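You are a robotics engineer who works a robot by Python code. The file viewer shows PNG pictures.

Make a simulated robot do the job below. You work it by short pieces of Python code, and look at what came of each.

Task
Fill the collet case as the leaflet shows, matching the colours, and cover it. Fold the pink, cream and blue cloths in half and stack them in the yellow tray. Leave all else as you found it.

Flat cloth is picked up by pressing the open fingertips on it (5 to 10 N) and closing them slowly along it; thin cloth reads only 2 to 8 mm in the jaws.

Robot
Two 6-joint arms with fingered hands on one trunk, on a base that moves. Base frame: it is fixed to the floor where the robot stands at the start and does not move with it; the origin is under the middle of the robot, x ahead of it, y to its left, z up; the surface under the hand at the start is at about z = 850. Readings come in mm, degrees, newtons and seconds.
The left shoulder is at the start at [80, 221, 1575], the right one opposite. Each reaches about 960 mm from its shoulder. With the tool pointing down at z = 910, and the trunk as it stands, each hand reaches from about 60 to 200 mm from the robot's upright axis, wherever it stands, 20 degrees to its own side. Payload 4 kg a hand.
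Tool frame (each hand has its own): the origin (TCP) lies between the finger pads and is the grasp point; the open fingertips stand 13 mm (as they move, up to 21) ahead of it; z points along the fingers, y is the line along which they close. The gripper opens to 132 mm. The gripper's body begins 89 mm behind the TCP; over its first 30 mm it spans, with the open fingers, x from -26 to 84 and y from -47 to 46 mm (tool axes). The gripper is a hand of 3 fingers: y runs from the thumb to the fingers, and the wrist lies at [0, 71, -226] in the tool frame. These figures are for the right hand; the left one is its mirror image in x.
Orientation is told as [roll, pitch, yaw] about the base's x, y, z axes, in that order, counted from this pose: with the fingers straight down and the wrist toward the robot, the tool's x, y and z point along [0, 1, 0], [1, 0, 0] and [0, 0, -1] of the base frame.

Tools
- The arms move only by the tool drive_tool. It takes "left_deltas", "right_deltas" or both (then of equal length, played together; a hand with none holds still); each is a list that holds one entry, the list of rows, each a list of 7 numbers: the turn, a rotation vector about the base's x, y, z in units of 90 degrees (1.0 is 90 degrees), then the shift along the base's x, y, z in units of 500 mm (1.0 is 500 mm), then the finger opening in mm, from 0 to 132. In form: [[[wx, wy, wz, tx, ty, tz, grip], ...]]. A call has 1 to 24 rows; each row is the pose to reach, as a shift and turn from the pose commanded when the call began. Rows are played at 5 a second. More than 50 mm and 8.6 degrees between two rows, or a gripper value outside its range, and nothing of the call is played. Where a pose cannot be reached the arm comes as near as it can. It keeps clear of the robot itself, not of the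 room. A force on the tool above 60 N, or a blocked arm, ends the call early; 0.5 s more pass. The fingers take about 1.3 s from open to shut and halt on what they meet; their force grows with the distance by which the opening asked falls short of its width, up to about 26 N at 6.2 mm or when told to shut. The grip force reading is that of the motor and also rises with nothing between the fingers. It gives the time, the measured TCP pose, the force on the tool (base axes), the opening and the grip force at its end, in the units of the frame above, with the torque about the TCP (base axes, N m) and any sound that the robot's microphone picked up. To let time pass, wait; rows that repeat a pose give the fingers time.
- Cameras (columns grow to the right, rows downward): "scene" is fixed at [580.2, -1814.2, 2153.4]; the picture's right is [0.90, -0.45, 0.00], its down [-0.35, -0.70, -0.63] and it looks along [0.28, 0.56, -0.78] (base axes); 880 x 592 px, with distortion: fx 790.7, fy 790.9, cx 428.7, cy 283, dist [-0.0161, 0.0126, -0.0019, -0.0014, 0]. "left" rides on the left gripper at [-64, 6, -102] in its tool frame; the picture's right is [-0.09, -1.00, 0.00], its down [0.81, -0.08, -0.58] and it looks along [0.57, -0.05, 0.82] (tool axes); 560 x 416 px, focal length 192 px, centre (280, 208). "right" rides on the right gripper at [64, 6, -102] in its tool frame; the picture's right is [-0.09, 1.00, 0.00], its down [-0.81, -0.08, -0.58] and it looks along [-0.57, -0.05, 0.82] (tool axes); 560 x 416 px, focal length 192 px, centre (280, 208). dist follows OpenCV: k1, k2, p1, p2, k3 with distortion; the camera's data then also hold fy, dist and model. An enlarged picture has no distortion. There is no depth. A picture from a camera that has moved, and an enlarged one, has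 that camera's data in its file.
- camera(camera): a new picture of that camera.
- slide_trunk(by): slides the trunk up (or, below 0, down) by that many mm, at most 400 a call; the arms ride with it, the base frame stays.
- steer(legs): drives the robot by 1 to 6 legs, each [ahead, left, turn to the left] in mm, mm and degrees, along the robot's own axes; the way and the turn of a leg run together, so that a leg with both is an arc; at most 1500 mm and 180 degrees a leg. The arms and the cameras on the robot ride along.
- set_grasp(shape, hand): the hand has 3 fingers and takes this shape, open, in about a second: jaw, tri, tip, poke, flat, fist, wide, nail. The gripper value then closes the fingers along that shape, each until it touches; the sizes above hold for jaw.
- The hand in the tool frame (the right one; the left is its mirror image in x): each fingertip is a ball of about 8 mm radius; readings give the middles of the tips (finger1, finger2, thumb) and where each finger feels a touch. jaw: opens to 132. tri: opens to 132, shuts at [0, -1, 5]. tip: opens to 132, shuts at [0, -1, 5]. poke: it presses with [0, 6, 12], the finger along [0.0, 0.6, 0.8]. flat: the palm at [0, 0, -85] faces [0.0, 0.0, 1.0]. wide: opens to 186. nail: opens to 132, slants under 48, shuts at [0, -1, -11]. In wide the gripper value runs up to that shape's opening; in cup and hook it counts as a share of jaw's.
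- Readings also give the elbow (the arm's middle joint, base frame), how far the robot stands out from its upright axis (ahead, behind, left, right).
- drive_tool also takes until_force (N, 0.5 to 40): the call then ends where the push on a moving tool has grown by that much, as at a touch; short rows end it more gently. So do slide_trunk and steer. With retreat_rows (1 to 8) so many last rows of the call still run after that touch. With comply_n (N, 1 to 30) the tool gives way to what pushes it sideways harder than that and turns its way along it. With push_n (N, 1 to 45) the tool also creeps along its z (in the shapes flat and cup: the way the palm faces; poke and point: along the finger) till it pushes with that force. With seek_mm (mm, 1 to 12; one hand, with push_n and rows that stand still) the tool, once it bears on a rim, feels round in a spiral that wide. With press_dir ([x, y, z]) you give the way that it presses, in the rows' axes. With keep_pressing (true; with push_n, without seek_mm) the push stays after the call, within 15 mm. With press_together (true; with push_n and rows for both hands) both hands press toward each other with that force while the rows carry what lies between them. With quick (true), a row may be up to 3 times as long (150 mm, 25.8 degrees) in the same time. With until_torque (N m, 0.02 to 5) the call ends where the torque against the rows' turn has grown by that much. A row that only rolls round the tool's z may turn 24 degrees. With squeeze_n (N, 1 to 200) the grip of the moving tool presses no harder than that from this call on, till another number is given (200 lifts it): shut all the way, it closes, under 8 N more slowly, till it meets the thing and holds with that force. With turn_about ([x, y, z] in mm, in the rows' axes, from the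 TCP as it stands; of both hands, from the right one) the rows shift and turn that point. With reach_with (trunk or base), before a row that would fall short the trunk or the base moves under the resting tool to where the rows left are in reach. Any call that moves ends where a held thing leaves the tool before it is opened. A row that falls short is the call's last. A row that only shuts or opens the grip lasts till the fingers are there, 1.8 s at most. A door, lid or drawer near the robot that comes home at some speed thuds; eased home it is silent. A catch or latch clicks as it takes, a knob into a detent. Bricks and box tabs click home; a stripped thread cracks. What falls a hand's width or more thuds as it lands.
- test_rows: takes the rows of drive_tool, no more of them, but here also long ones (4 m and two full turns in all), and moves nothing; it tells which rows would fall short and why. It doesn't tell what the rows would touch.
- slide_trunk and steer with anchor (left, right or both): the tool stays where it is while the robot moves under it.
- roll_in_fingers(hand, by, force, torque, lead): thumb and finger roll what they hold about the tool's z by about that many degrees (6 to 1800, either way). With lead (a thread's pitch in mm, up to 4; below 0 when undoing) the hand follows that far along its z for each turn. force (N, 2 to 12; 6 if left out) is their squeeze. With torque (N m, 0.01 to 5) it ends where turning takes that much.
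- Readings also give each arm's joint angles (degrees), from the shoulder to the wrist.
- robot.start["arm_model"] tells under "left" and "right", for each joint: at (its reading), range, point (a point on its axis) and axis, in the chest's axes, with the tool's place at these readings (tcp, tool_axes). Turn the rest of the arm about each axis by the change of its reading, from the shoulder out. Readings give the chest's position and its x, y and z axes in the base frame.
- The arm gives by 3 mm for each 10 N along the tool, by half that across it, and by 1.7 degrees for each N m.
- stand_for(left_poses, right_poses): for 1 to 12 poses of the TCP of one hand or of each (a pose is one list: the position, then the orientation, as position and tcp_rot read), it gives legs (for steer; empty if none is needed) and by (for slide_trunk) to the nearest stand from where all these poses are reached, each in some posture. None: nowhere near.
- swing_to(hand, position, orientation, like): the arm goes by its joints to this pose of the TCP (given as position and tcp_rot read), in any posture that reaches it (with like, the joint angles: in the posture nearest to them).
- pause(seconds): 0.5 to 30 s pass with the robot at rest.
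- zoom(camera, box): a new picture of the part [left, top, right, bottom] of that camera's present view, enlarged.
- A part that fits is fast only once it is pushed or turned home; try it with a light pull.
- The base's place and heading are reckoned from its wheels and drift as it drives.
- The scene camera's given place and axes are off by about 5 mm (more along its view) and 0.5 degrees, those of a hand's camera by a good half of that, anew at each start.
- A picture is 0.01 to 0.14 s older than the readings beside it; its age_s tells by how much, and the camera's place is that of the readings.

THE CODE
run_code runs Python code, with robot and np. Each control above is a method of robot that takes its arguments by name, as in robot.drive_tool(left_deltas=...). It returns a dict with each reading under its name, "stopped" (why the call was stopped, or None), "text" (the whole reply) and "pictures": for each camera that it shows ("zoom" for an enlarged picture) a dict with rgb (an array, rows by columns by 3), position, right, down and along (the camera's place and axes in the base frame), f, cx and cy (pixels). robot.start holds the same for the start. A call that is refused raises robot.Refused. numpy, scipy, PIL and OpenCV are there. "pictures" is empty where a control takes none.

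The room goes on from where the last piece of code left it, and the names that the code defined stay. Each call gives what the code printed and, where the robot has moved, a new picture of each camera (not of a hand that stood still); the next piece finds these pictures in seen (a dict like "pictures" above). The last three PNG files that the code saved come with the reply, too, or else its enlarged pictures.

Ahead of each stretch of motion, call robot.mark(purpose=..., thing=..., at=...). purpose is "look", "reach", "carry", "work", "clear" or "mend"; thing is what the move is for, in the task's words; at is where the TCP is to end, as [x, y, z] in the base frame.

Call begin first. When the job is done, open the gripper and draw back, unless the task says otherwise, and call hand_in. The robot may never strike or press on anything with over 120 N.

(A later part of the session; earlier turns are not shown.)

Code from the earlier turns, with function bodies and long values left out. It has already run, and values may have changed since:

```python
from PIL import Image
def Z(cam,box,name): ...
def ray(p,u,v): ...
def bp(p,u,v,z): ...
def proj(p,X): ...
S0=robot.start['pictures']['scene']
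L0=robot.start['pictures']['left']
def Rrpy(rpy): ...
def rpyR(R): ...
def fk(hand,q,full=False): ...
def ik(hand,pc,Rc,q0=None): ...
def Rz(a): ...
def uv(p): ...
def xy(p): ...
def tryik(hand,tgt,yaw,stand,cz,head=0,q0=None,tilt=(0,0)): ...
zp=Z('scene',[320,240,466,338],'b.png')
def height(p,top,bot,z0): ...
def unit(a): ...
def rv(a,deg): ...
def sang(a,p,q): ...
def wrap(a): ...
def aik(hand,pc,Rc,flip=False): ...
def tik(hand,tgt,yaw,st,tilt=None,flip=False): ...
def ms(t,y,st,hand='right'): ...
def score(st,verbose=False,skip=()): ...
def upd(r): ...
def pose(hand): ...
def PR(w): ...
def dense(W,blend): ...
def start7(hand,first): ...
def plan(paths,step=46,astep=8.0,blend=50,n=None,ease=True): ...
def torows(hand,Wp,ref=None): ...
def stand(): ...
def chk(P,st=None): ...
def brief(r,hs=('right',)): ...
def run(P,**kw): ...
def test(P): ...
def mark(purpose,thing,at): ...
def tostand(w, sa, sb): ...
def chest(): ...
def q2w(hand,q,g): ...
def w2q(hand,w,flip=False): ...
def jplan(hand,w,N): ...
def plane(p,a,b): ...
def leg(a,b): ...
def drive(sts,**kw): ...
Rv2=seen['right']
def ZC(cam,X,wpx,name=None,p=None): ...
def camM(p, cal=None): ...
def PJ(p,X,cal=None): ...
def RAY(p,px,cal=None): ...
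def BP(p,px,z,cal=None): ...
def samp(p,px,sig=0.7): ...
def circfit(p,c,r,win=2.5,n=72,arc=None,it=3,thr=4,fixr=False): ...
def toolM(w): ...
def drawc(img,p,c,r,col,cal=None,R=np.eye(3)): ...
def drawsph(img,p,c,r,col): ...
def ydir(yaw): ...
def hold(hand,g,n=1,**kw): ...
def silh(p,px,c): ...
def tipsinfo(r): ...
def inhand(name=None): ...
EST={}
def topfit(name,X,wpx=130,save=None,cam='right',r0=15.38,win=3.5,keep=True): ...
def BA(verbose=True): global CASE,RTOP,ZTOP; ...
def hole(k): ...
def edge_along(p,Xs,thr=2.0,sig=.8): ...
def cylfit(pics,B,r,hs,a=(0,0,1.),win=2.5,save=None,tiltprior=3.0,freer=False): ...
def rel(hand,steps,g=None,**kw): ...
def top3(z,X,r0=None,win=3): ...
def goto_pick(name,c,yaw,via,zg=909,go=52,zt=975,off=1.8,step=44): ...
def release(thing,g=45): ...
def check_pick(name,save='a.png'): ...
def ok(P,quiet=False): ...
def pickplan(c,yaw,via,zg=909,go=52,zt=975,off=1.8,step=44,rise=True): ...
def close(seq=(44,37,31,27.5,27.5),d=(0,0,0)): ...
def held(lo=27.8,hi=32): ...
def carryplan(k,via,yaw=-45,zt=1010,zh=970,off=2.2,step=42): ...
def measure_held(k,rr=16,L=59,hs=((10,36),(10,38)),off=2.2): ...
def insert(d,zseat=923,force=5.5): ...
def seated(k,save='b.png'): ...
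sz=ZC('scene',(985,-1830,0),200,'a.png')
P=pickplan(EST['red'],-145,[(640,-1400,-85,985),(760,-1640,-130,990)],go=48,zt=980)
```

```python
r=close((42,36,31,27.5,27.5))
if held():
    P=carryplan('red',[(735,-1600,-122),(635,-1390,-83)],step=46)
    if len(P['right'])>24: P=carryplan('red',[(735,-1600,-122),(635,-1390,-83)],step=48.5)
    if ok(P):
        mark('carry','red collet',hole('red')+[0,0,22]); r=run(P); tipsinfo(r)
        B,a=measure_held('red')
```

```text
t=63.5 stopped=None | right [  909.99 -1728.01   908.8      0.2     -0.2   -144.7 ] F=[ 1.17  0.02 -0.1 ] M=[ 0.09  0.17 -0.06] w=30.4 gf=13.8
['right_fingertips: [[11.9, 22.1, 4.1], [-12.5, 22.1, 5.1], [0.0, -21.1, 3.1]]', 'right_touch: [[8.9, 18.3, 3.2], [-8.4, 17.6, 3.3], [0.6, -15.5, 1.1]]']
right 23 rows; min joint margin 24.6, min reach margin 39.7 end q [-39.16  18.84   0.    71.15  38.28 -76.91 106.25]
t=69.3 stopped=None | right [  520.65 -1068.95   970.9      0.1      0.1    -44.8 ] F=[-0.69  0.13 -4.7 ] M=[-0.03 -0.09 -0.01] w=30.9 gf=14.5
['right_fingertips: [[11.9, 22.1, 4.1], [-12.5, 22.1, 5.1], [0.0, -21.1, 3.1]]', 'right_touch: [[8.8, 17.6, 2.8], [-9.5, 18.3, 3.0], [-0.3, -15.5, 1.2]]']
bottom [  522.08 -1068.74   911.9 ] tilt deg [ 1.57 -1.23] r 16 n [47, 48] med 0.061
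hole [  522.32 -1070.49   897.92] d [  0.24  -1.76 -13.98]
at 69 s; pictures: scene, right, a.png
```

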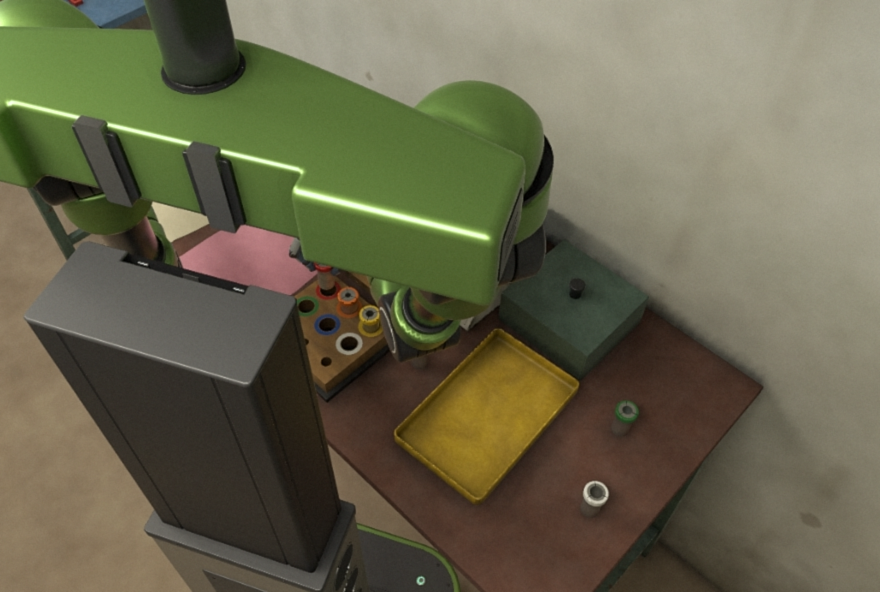

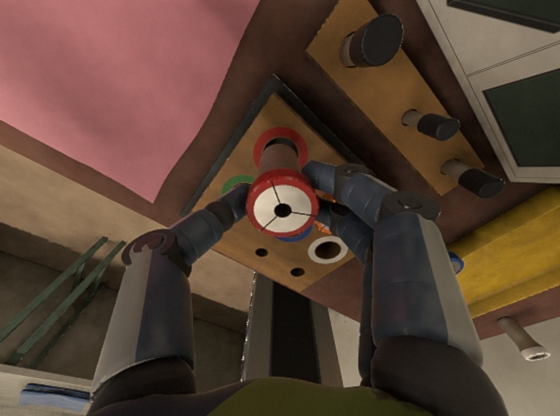

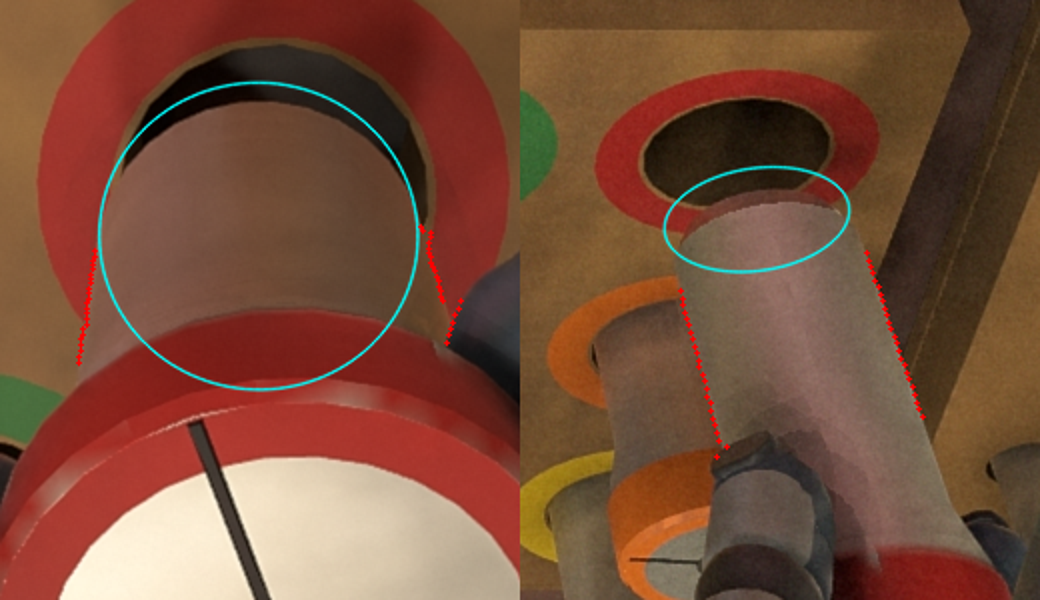

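```python
p=dict(seen['right']); p['cam']='right'
pinpics2=[ZC('right',BP(p,q,925)[0],130,p=p) for q in [(375,42),(435,125),(480,182)]]
r=insert((0.1,-1.4)); seated('red')
```

```text
t=72.5 stopped=stopped in row 11 (right hand): the force on the tool changed by as much as was asked; the commanded pose now lies on the row's line, as far along as the tool got | right [  521.71 -1070.16   921.4      0.       0.1    -44.8 ] F=[ 0.06 -0.44 -5.  ] M=[0.09 0.11 0.01] w=30.4 gf=15.1
['right_fingertips: [[12.0, 22.2, 4.3], [-11.7, 21.1, 4.3], [-0.2, -21.7, 2.6]]', 'right_touch: [[8.5, 17.0, 2.0], [-9.5, 15.5, 3.1], [0.0, -14.7, 0.6]]']
red seated top [ 3.39 -0.26 43.63] 0.219 71
at 72 s; pictures: scene, right, b.png
```

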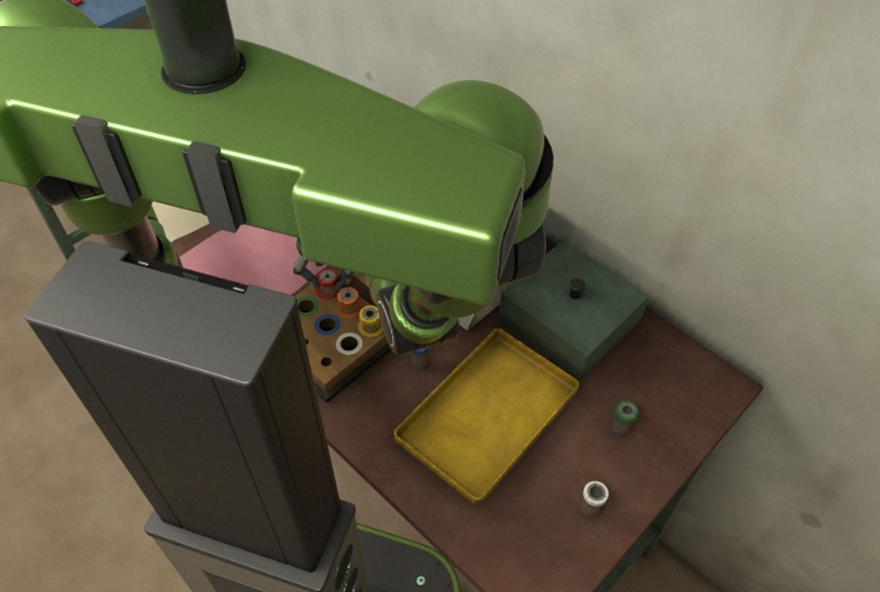

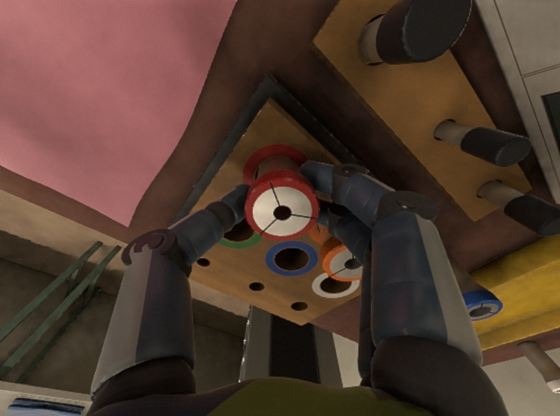

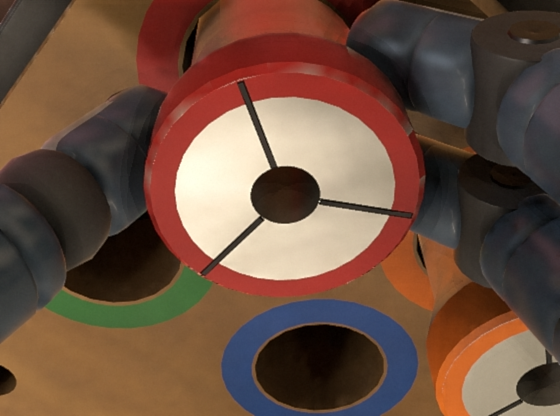

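```python
release('red collet'); h=seated('red')
if h<42.3:
    for via in ([(650,-1400,-85,980),(710,-1610,-118,980)],[(660,-1420,-88,980),(720,-1660,-125,980)]):
        P=pickplan(EST['white'],-148,via,go=52,zt=975,step=47); good=ok(P)
        if good: break
    if good:
        mark('reach','white collet',P['right'][-1]); r=run(P); c=check_pick('white')
```

```text
t=73.8 stopped=None | right [  521.08 -1070.15   922.2      0.1      0.1    -44.8 ] F=[ 0.31 -0.32 -0.7 ] M=[ 0.04  0.06 -0.02] w=45.1 gf=0.1
red seated top [-0.44 -0.58 41.11] 0.029 72
right 23 rows; min joint margin 23.0, min reach margin 79.7 end q [ 84.   -23.13   0.   105.81  40.08 -84.06  85.8 ]
t=79.5 stopped=None | right [  545.15 -1724.22   908.9     -0.1      0.1   -148.  ] F=[ 2.27 -0.78  0.2 ] M=[ 0.17  0.34 -0.02] w=52.4 gf=0.0
white top [  543.05 -1724.83   924.5 ] at nominal z [  543.2  -1725.11   924.94] 0.074 in tool [ -0.31   2.1  -16.04]
at 79 s; pictures: scene, right, b.png, a.png
```

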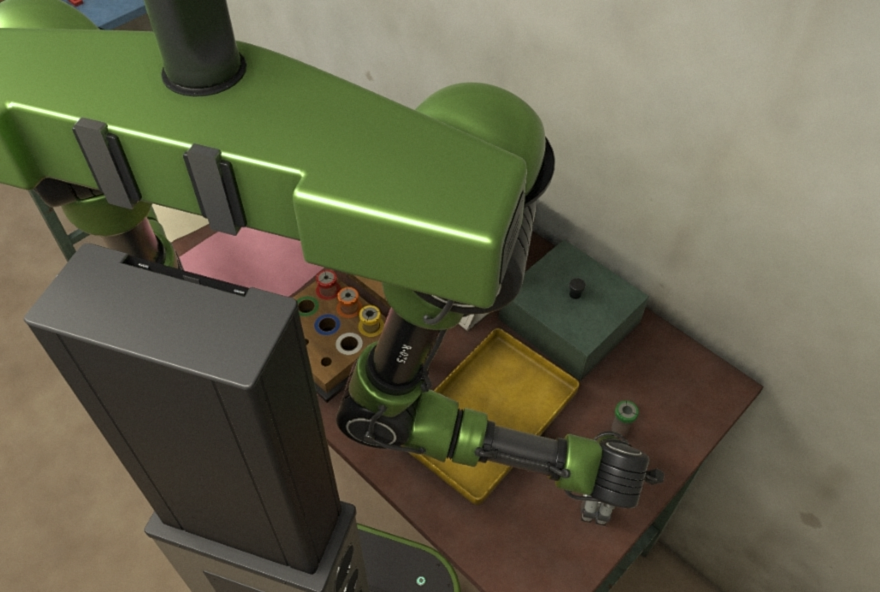

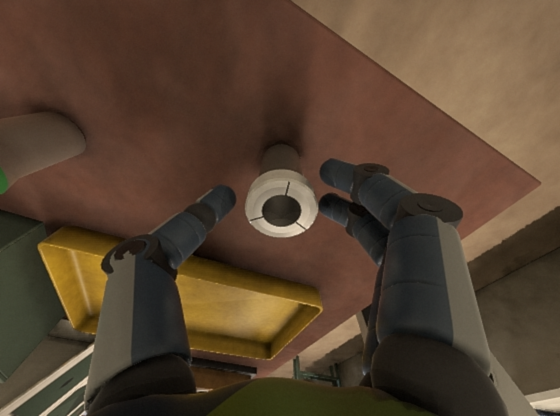

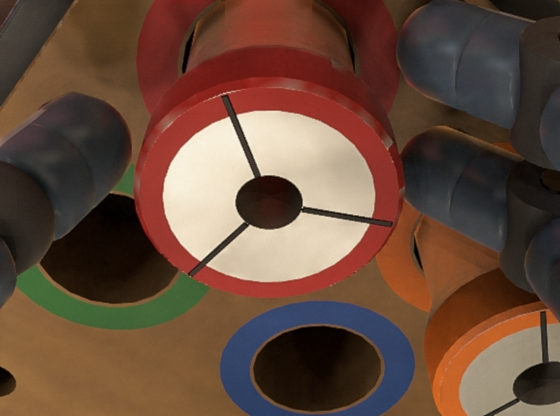

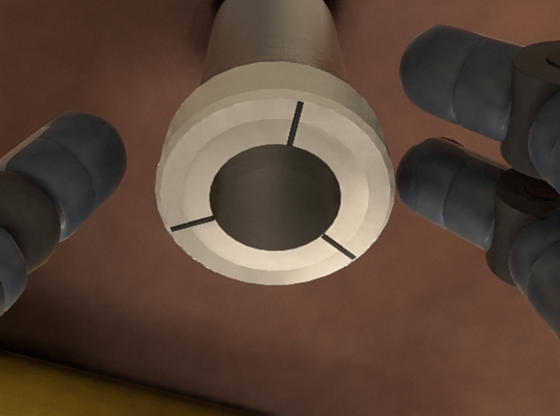

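```python
r=close()
if held():
    for via in ([(720,-1640,-122),(650,-1400,-88)],[(730,-1660,-125),(680,-1420,-90)]):
        P=carryplan('white',via,yaw=-60,step=46,off=1.5); good=ok(P)
        if good: break
    if good:
        mark('carry','white collet',hole('white')+[0,0,22]); r=run(P); tipsinfo(r)
        B,a=measure_held('white',off=1.5)
```

```text
t=81.7 stopped=None | right [  545.18 -1724.13   908.2     -0.1      0.1   -148.  ] F=[ 1.64 -0.78  0.2 ] M=[ 0.19  0.28 -0.02] w=28.8 gf=7.4
['right_fingertips: [[11.9, 22.1, 5.7], [-12.1, 22.4, 5.4], [0.0, -21.9, 3.7]]', 'right_touch: [[9.3, 17.1, 3.6], [-8.8, 17.2, 3.4], [-0.7, -15.0, 0.9]]']
right 21 rows; min joint margin 19.3, min reach margin 209.1 end q [-40.47  -6.03   0.   101.8   32.79 -72.11 123.5 ]
t=86.6 stopped=None | right [  464.46 -1196.82   969.9     -0.1     -0.2    -60.2 ] F=[ 0.22 -0.6  -2.8 ] M=[ 0.1   0.03 -0.01] w=28.8 gf=5.2
['right_fingertips: [[11.7, 23.3, 4.9], [-12.2, 22.8, 4.9], [0.5, -22.8, 4.1]]', 'right_touch: [[8.5, 17.4, 3.3], [-8.3, 17.9, 2.6], [-0.4, -16.8, 1.9]]']
bottom [  466.9  -1196.88   910.9 ] tilt deg [-0.39 -1.24] r 16 n [48, 47] med 0.09
hole [  464.72 -1198.61   897.92] d [ -2.18  -1.73 -12.98]
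at 87 s; pictures: scene, right, a.png
```

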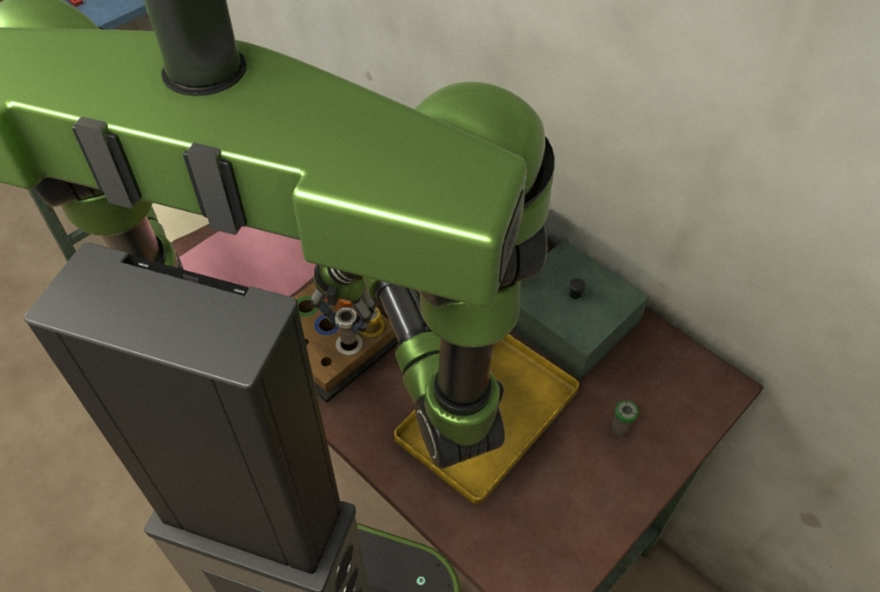

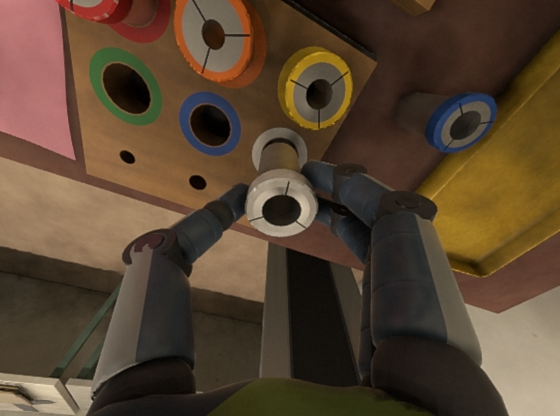

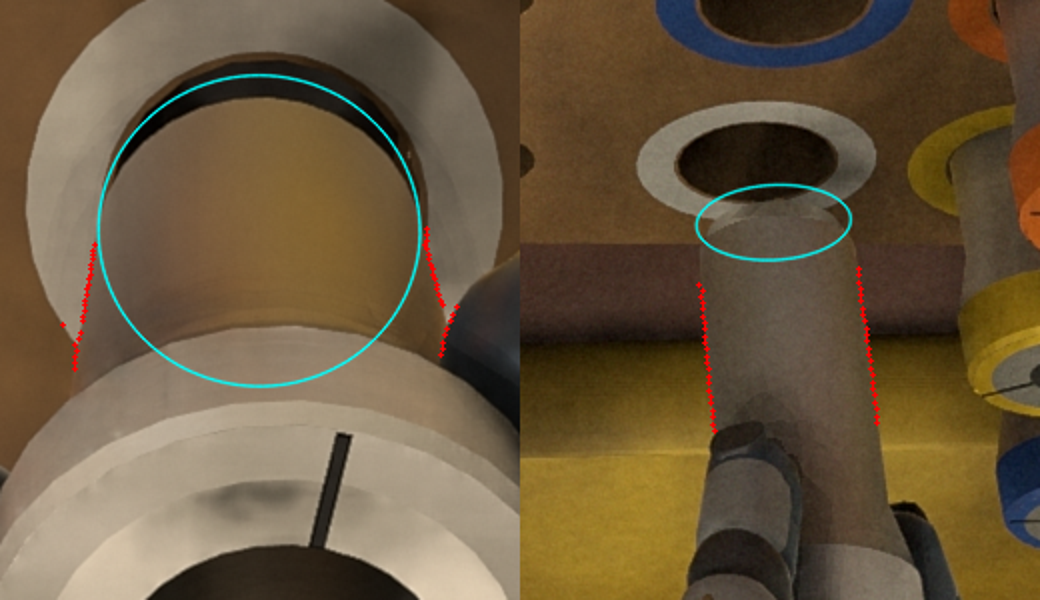

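```python
def ringoff(cam,k,wpx):
    z=ZC(cam,hole(k),wpx); f=circfit(z,hole(k),25.4,win=2,fixr=True); print(cam,k,'ring seen at',f['c']-hole(k),f['n']); return z
ringoff('left','blue',94); ringoff('left','white',94); ringoff('right','blue',130); ringoff('right','white',130); s=ringoff('scene','white',146)
w=pose('right'); B0=B.copy()
B,a=cylfit([ZC('right',B0+[0,0,15],130),ZC('left',B0+[0,0,15],94),s],B0,16,[(10,30),(10,38),(10,38)],save='a.png'); print(hole('white')-B)
fb=topfit('blue',EST['blue'])
```

```text
left blue ring seen at [0.23 0.12 0.  ] 72
left white ring seen at [0.21 0.18 0.  ] 61
right blue ring seen at [-0.11 -0.01  0.  ] 72
right white ring seen at [-0.08  0.07  0.  ] 47
scene white ring seen at [-0.13 -0.07  0.  ] 58
bottom [  466.82 -1197.02   910.9 ] tilt deg [-0.43 -0.52] r 16 n [47, 48, 34] med 0.132
[ -2.1   -1.59 -12.98]
blue [  548.63 -1305.62   924.94] r 15.43 rms 0.047 72
at 87 s; pictures: a.png
```

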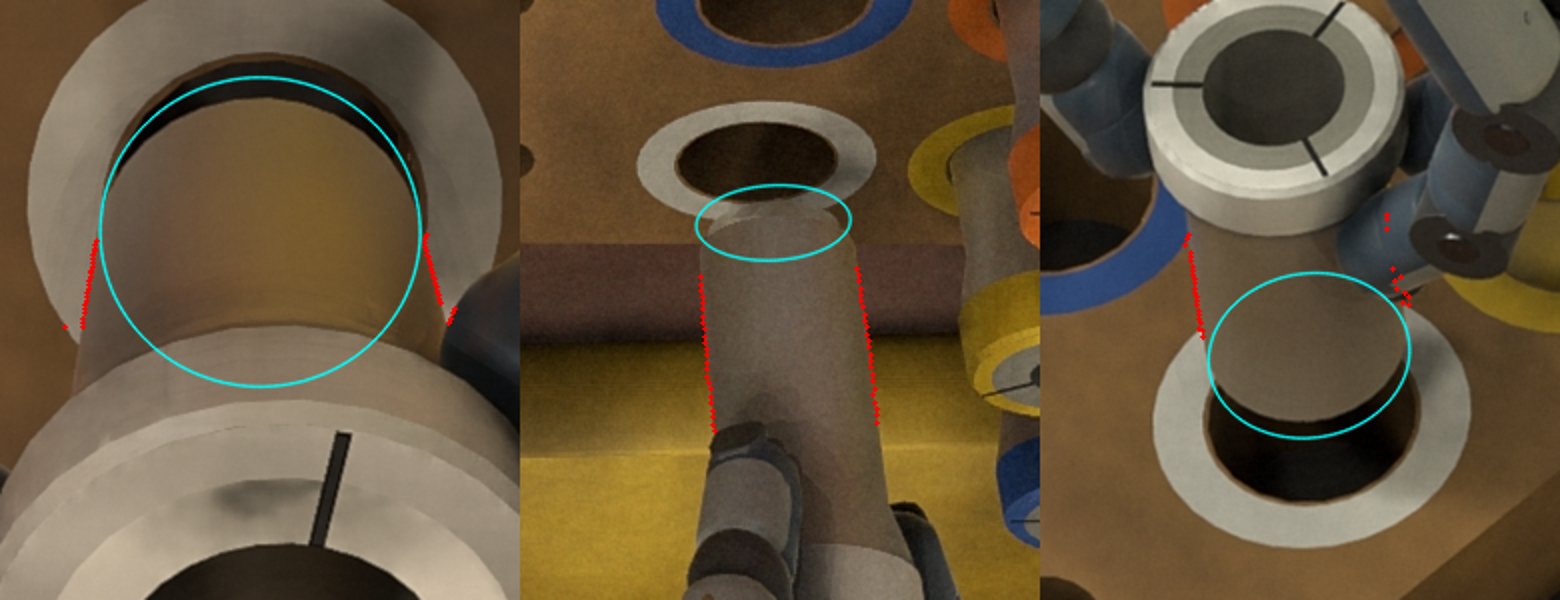

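```python
r=insert((-1.9,-1.5))
if pose('right')[2]<926:
    release('white collet'); 
    z=ZC('right',hole('white')+[0,0,41],150,'b.png'); ct,f=top3(z,hole('white')+[0,0,41],win=2); print('white top',ct-hole('white'),f['rms'])
    P=pickplan(EST['blue'],-58,[],go=52,zt=968,step=36)
    if ok(P):
        mark('reach','blue collet',P['right'][-1]); r=run(P); c=check_pick('blue')
```

```text
t=89.7 stopped=None | right [  462.11 -1198.12   917.3     -0.1     -0.2    -60.3 ] F=[0.86 0.97 1.3 ] M=[-0.03 -0.01  0.  ] w=27.7 gf=3.5
['right_fingertips: [[12.0, 20.6, 4.6], [-12.0, 21.4, 5.5], [-0.2, -20.3, 3.0]]', 'right_touch: [[7.3, 15.2, 4.1], [-7.7, 15.1, 3.0], [0.3, -13.8, 1.1]]']
t=91.3 stopped=None | right [  462.36 -1198.     917.2     -0.2     -0.2    -60.3 ] F=[ 0.25  0.12 -0.1 ] M=[ 0.01  0.04 -0.01] w=44.2 gf=0.2
white top [ 0.44  1.02 40.61] 0.03539873911529298
right 11 rows; min joint margin 29.9, min reach margin 182.6 end q [-17.17 -11.01   0.    96.25  40.01 -78.93  96.09]
t=94.1 stopped=None | right [  547.96 -1304.47   908.3      0.2     -0.1    -58.  ] F=[0.35 0.41 0.1 ] M=[-0.05  0.07  0.  ] w=51.4 gf=0.1
blue top [  548.9  -1306.02   924.85] at nominal z [  548.95 -1305.99   924.94] 0.029 in tool [  0.09   1.85 -16.63]
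at 94 s; pictures: scene, right, b.png, a.png
```

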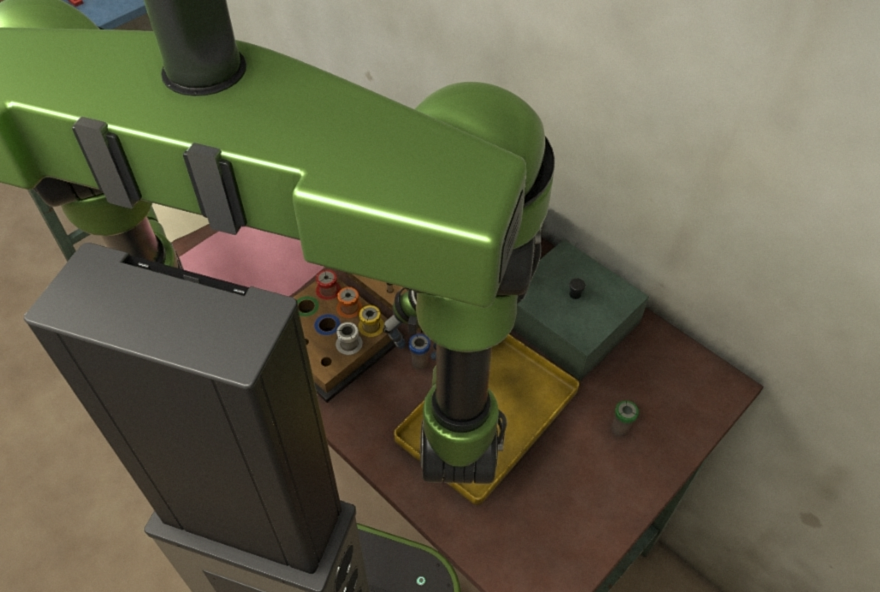

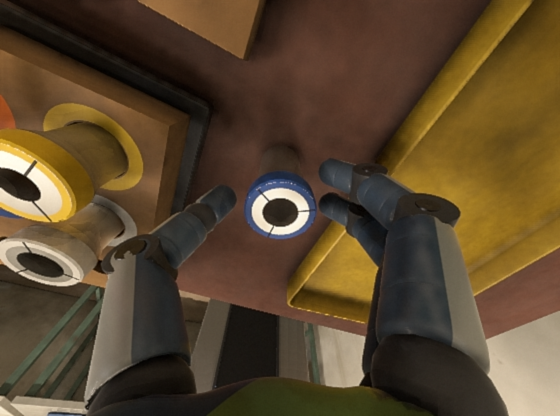

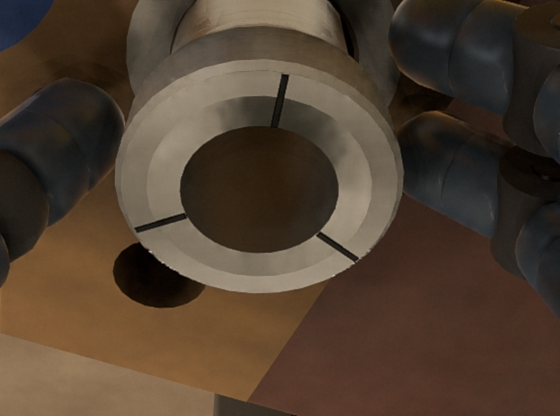

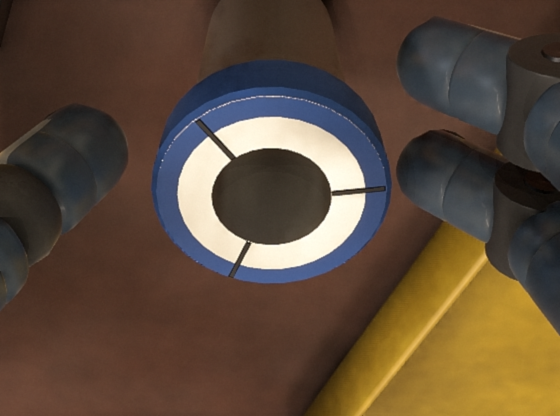

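```python
r=close(d=(0,0,0.6))
if held():
    P=carryplan('blue',[],yaw=-47.7,step=38,off=1.8)
    if ok(P):
        mark('carry','blue collet',hole('blue')+[0,0,22]); r=run(P); tipsinfo(r)
        B,a=measure_held('blue',off=1.8,hs=((10,30),(10,38)))
```

```text
t=97.5 stopped=None | right [  547.86 -1304.75   908.2      0.2     -0.1    -58.  ] F=[ 0.13  0.06 -1.4 ] M=[ 0.03  0.04 -0.01] w=29.5 gf=8.0
['right_fingertips: [[12.3, 22.1, 4.1], [-12.0, 21.9, 4.0], [-0.9, -22.2, 3.9]]', 'right_touch: [[9.0, 16.8, 3.2], [-8.2, 17.8, 2.4], [-1.6, -15.1, 1.1]]']
right 11 rows; min joint margin 24.4, min reach margin 158.3 end q [-42.92   5.01   0.    89.63  36.15 -76.71 114.43]
t=100.3 stopped=None | right [  462.69 -1132.86   971.6     -0.2      0.3    -47.8 ] F=[ 0.25  0.12 -3.3 ] M=[0.   0.06 0.01] w=29.3 gf=8.6
['right_fingertips: [[12.3, 22.1, 4.1], [-12.0, 21.9, 4.0], [-0.9, -22.2, 3.9]]', 'right_touch: [[8.5, 16.6, 3.0], [-8.7, 17.7, 3.2], [-0.6, -14.0, 1.6]]']
bottom [  464.56 -1133.63   912.6 ] tilt deg [ 0.74 -0.35] r 16 n [48, 47] med 0.086
hole [  464.52 -1134.64   897.92] d [ -0.03  -1.01 -14.68]
at 100 s; pictures: scene, right, a.png
```

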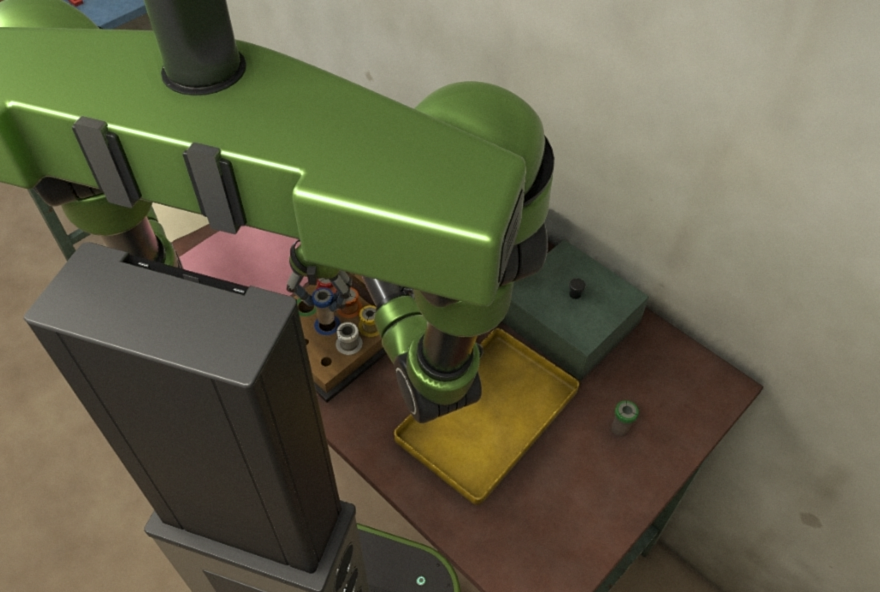

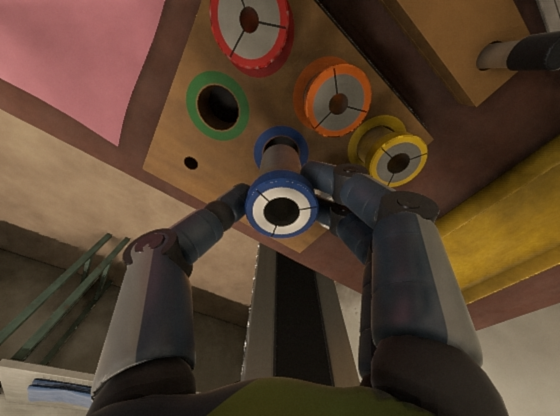

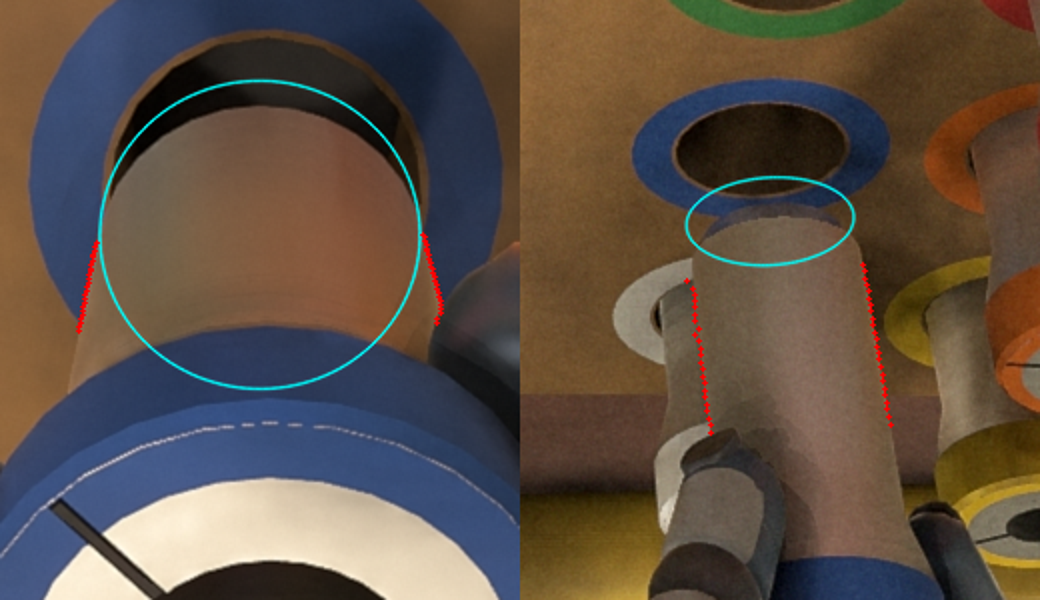

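```python
def insert(d,zseat=922.5,force=5.5):
    z0=pose('right')[2]; zs=list(np.arange(z0-6,zseat+4,-6))+[zseat+2,zseat-.5,zseat-2.5]
    r=rel('right',[(d[0],d[1],z-z0) for z in zs],until_force=force); tipsinfo(r); return r
r=insert((-0.1,-0.9))
if pose('right')[2]<926:
    release('blue collet',44); h=seated('blue')
    if h<42.3:
        P=pickplan(EST['green'],-125,[(640,-1400,-85,978),(700,-1570,-112,975)],go=52,zt=970,step=46)
        if ok(P):
            mark('reach','green collet',P['right'][-1]); r=run(P); c=check_pick('green')
```

```text
t=102.9 stopped=None | right [  462.83 -1133.96   921.2     -0.2      0.3    -47.8 ] F=[-0.59  0.73 -0.9 ] M=[-0.01 -0.06  0.01] w=29.4 gf=8.3
['right_fingertips: [[12.3, 22.1, 4.1], [-12.0, 21.9, 4.0], [-0.9, -22.2, 3.9]]', 'right_touch: [[8.7, 17.0, 3.8], [-7.7, 16.7, 2.5], [-0.1, -14.9, 0.5]]']
t=104.1 stopped=None | right [  463.18 -1134.19   919.4     -0.2      0.3    -47.8 ] F=[ 0.22  0.35 -0.2 ] M=[-0.04  0.04  0.02] w=44.2 gf=0.1
blue seated top [ 0.36 -0.34 40.94] 0.023 69
right 19 rows; min joint margin 25.7, min reach margin 141.2 end q [ 53.63  -6.09   0.    91.57  39.95 -81.54  93.32]
t=108.7 stopped=None | right [  705.55 -1669.04   909.6      0.1     -0.2   -124.8 ] F=[ 0.91 -0.42  0.2 ] M=[ 0.1   0.11 -0.02] w=52.2 gf=0.2
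green top [  704.89 -1670.35   924.85] at nominal z [  704.94 -1670.39   924.94] 0.028 in tool [  0.29   1.52 -15.33]
at 109 s; pictures: scene, right, b.png, a.png
```

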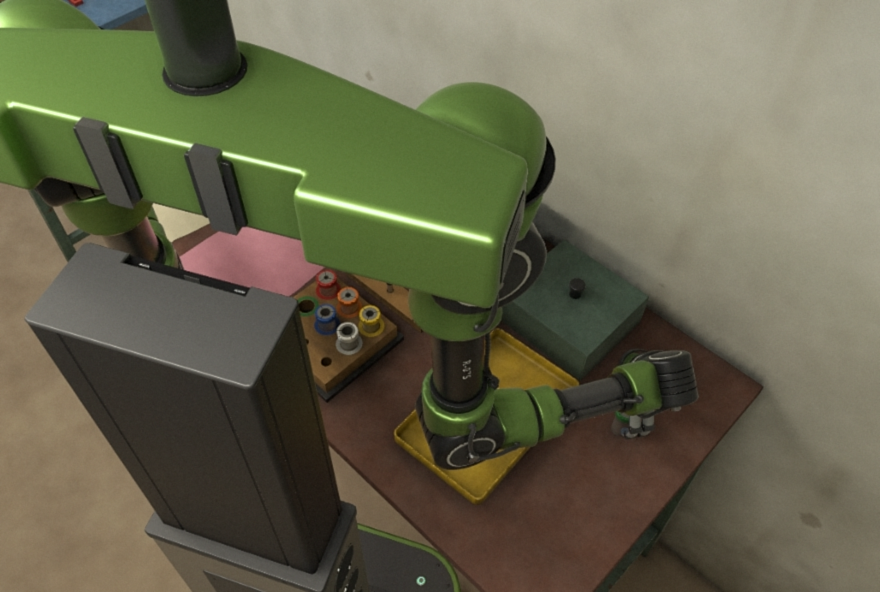

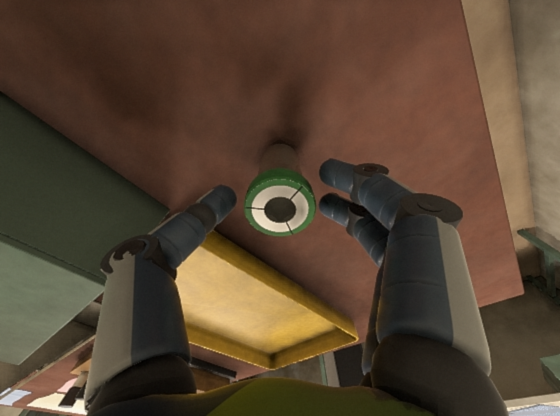

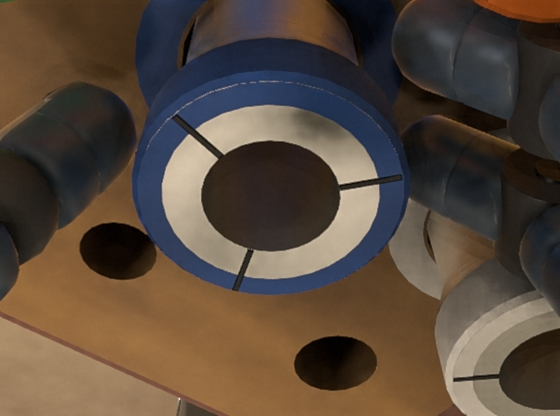

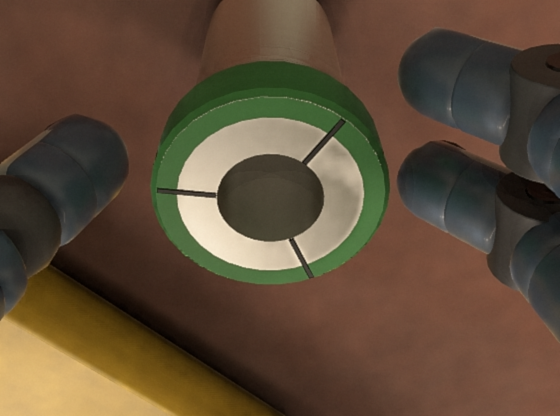

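```python
r=close()
if held():
    P=carryplan('green',[(700,-1570,-112),(630,-1380,-83)],yaw=-47.7,step=46,off=1.5)
    if ok(P):
        mark('carry','green collet',hole('green')+[0,0,22]); r=run(P); tipsinfo(r)
        B,a=measure_held('green',off=1.5,hs=((10,30),(10,38)))
```

```text
t=112.0 stopped=None | right [  705.79 -1668.06   908.4      0.      -0.2   -124.8 ] F=[ 1.13 -0.39 -0.4 ] M=[ 0.12  0.13 -0.02] w=30.7 gf=13.6
['right_fingertips: [[12.0, 22.3, 4.9], [-12.8, 21.7, 4.1], [-0.6, -20.4, 3.0]]', 'right_touch: [[9.1, 17.5, 3.0], [-8.9, 16.8, 3.3], [-0.2, -15.0, 1.6]]']
right 20 rows; min joint margin 20.6, min reach margin 112.6 end q [-45.62  14.68   0.    77.12  35.86 -72.83 114.95]
t=117.0 stopped=None | right [  462.9  -1069.58   970.4      0.3      0.2    -47.6 ] F=[-0.32  0.   -3.4 ] M=[-0.01 -0.05  0.  ] w=30.8 gf=13.8
['right_fingertips: [[12.0, 22.3, 4.9], [-12.8, 21.7, 4.1], [-0.6, -20.4, 3.0]]', 'right_touch: [[8.5, 17.4, 2.9], [-8.8, 17.1, 1.9], [0.2, -15.4, 0.6]]']
bottom [  464.34 -1068.54   911.4 ] tilt deg [ 1.15 -1.93] r 16 n [48, 48] med 0.059
hole [  464.33 -1070.66   897.92] d [ -0.01  -2.13 -13.48]
at 117 s; pictures: scene, right, a.png
```

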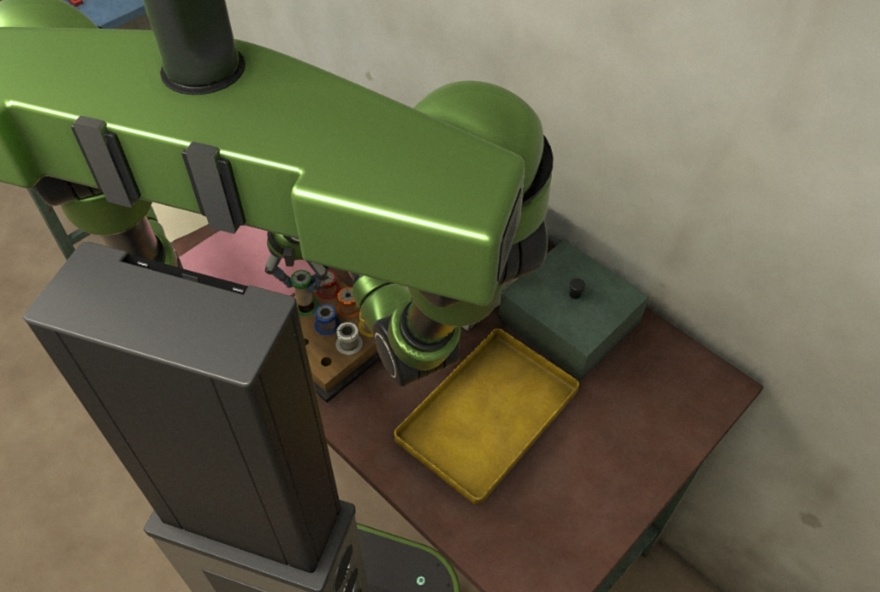

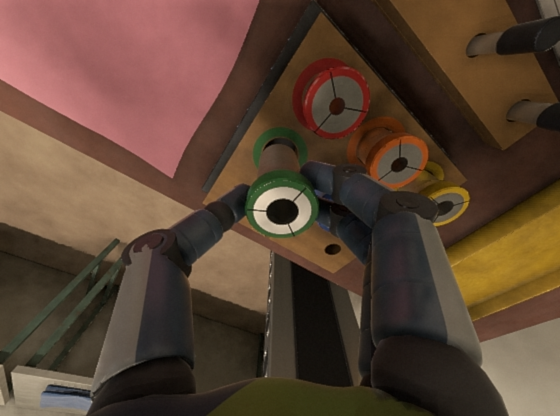

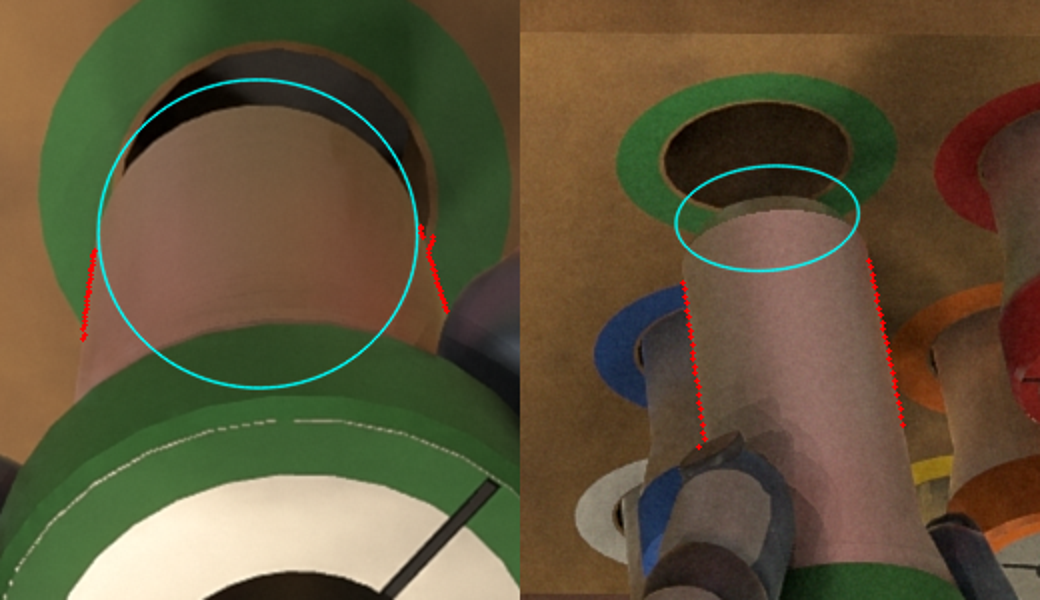

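```python
r=insert((-0.2,-1.4))
if pose('right')[2]<926:
    release('green collet',44); h=seated('green')
im=np.hstack([q['rgb'] for q in pinpics2]); Image.fromarray(im).save('c.png')
for k,t in [('L',(254,85)),('S',(418,209)),('M',(590,337))]:
    print(k,[BP(zp,t,z)[0] for z in (920,925,930)])
```

```text
t=119.7 stopped=None | right [  463.1  -1071.45   921.5      0.2      0.1    -47.6 ] F=[-0.56  0.51 -0.5 ] M=[ 0.1  -0.02  0.01] w=30.9 gf=13.9
['right_fingertips: [[12.0, 22.3, 4.9], [-12.8, 21.7, 4.1], [-0.6, -20.4, 3.0]]', 'right_touch: [[9.6, 17.0, 2.8], [-8.7, 17.6, 1.9], [0.1, -14.5, 1.2]]']
t=121.0 stopped=None | right [  462.88 -1071.79   919.7      0.2      0.1    -47.6 ] F=[ 0.06 -0.13  0.2 ] M=[0.   0.01 0.01] w=43.3 gf=0.1
green seated top [ 0.12  0.5  40.92] 0.027 69
L [array([  622.36, -1063.73,   920.  ]), array([  619.69, -1067.17,   925.  ]), array([  617.02, -1070.62,   930.  ])]
S [array([  624.09, -1143.9 ,   920.  ]), array([  621.41, -1147.02,   925.  ]), array([  618.73, -1150.14,   930.  ])]
M [array([  626.43, -1223.79,   920.  ]), array([  623.74, -1226.58,   925.  ]), array([  621.05, -1229.38,   930.  ])]
at 121 s; pictures: scene, right, b.png, c.png
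```

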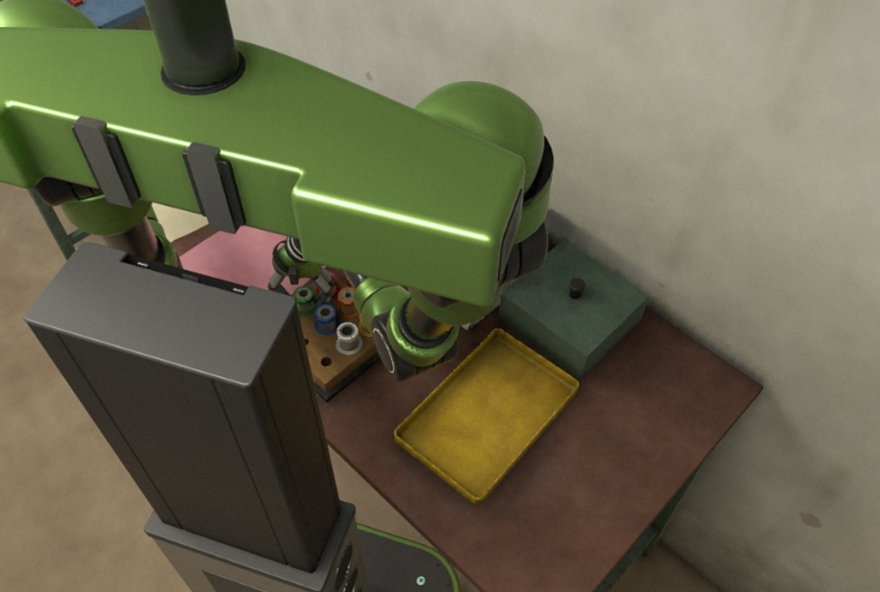

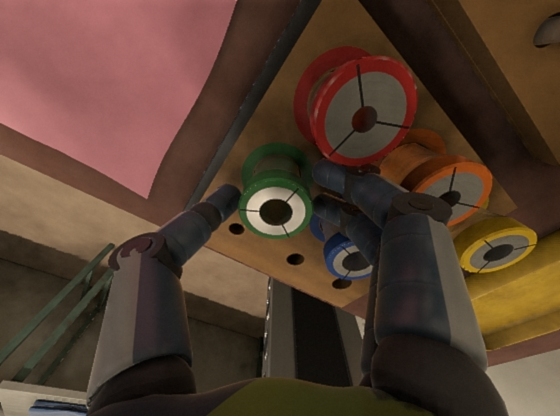

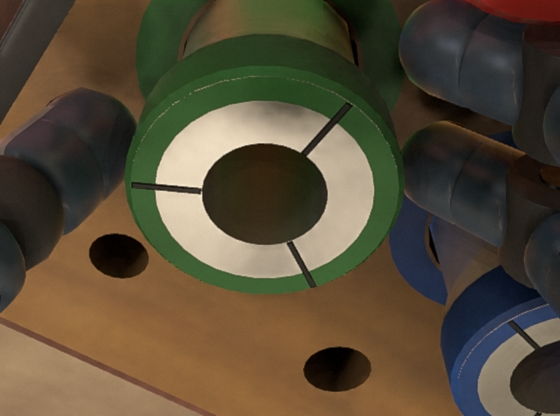

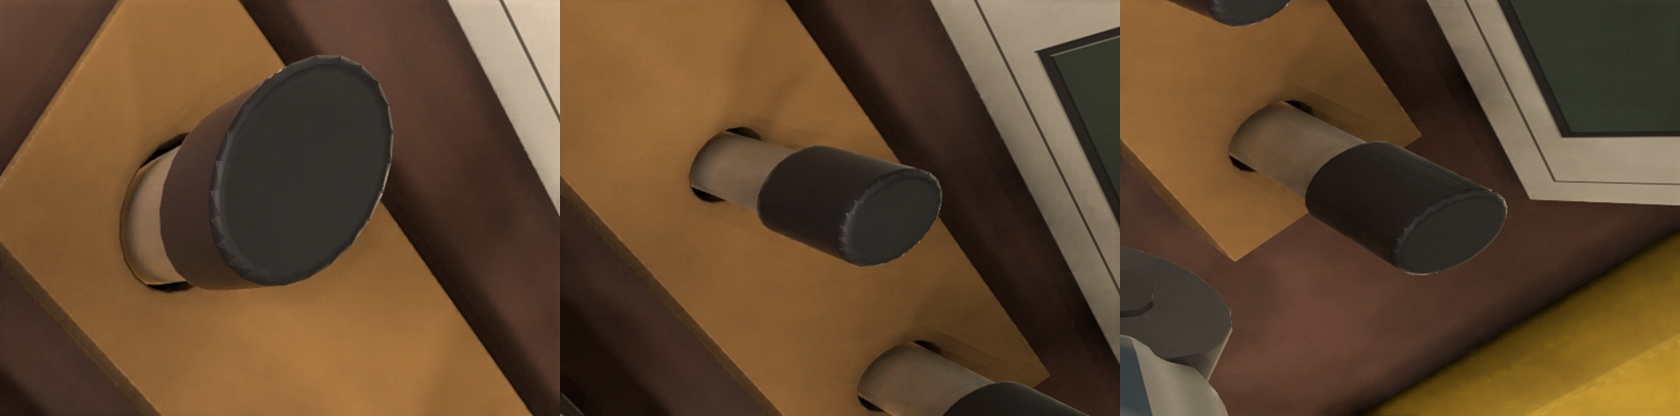

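```python
def tri(obs):
    A=np.zeros((3,3)); b=np.zeros(3); L=[]
    for p,px in obs:
        o,d=RAY(p,px); d=d[0]; M=np.eye(3)-np.outer(d,d); A+=M; b+=M@o; L.append((o,M))
    X=np.linalg.solve(A,b); return X,[round(float(np.linalg.norm(M@(X-o))),2) for o,M in L]
PIN={}
for k,a_,b_,q in [('L',(254,85),(304,168),pinpics2[0]),('S',(418,209),(332,218),pinpics2[1]),('M',(590,337),(334,231),pinpics2[2])]:
    X,e=tri([(zp,a_),(q,b_)]); PIN[k]=X; print(k,X,e)
for k,q,rh,rs in [('L',pinpics2[0],12,10),('S',pinpics2[1],8,6),('M',pinpics2[2],10,8)]:
    X=PIN[k]; print(k,'head',end=' '); cylfit([zp,q],X-[0,0,22],rh,[(2,18),(2,18)],freer=True,tiltprior=1,win=2)
    print(k,'shank',end=' '); cylfit([zp,q],X-[0,0,50],rs,[(4,16),(4,16)],freer=True,tiltprior=1,win=1.5)
img=zp['rgb'].copy()
for k,rh,rs in [('L',12,10),('S',8,6),('M',10,8)]:
    X=PIN[k]; drawc(img,zp,X,rh-1,(0,255,255)); drawc(img,zp,X-[0,0,24],rh,(0,255,255)); drawc(img,zp,[X[0],X[1],876],rs+1.5,(255,0,255))
Image.fromarray(img).save('a.png')
print('rack',tri([(zp,(609,520)),(pinpics2[2],(115,261))]),tri([(zp,(705,437)),(pinpics2[2],(302,134))]), BP(zp,(610,556),850))
print('leaflet foot',BP(pinpics2[2],[(409,199),(330,50)],850), 'holes',[hole(k) for k in 'lms'])
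```

```text
L [  620.91 -1065.75   922.94] [0.11, 0.11]
S [  622.46 -1146.06   923.52] [0.22, 0.22]
M [  625.   -1225.73   923.61] [0.46, 0.46]
L head bottom [  619.36 -1066.04   900.94] tilt deg [0.29 0.21] r 11.52 n [48, 48] med 0.056
L shank bottom [  620.45 -1065.22   872.94] tilt deg [1.14 1.44] r 9.95 n [44, 30] med 0.042
S head bottom [  622.18 -1145.83   901.52] tilt deg [-0.35  0.39] r 7.82 n [47, 48] med 0.057
S shank bottom [  622.07 -1145.79   873.52] tilt deg [ 0.79 -0.69] r 5.95 n [48, 48] med 0.042
M head bottom [  624.67 -1225.76   901.61] tilt deg [-0.25  0.61] r 9.93 n [48, 48] med 0.045
M shank bottom [  624.39 -1225.63   873.61] tilt deg [ 1.18 -0.68] r 7.95 n [48, 48] med 0.048
rack (array([  601.87, -1256.56,   873.02]), [0.14, 0.14]) (array([  649.35, -1255.08,   872.8 ]), [0.26, 0.26]) [[  603.27 -1255.5    850.  ]]
leaflet foot [[  671.38 -1328.03   850.  ]
 [  672.58 -1260.41   850.  ]] holes [array([  406.73, -1198.79,   897.92]), array([  406.54, -1134.81,   897.92]), array([  406.34, -1070.84,   897.92])]
at 121 s; pictures: a.png
```

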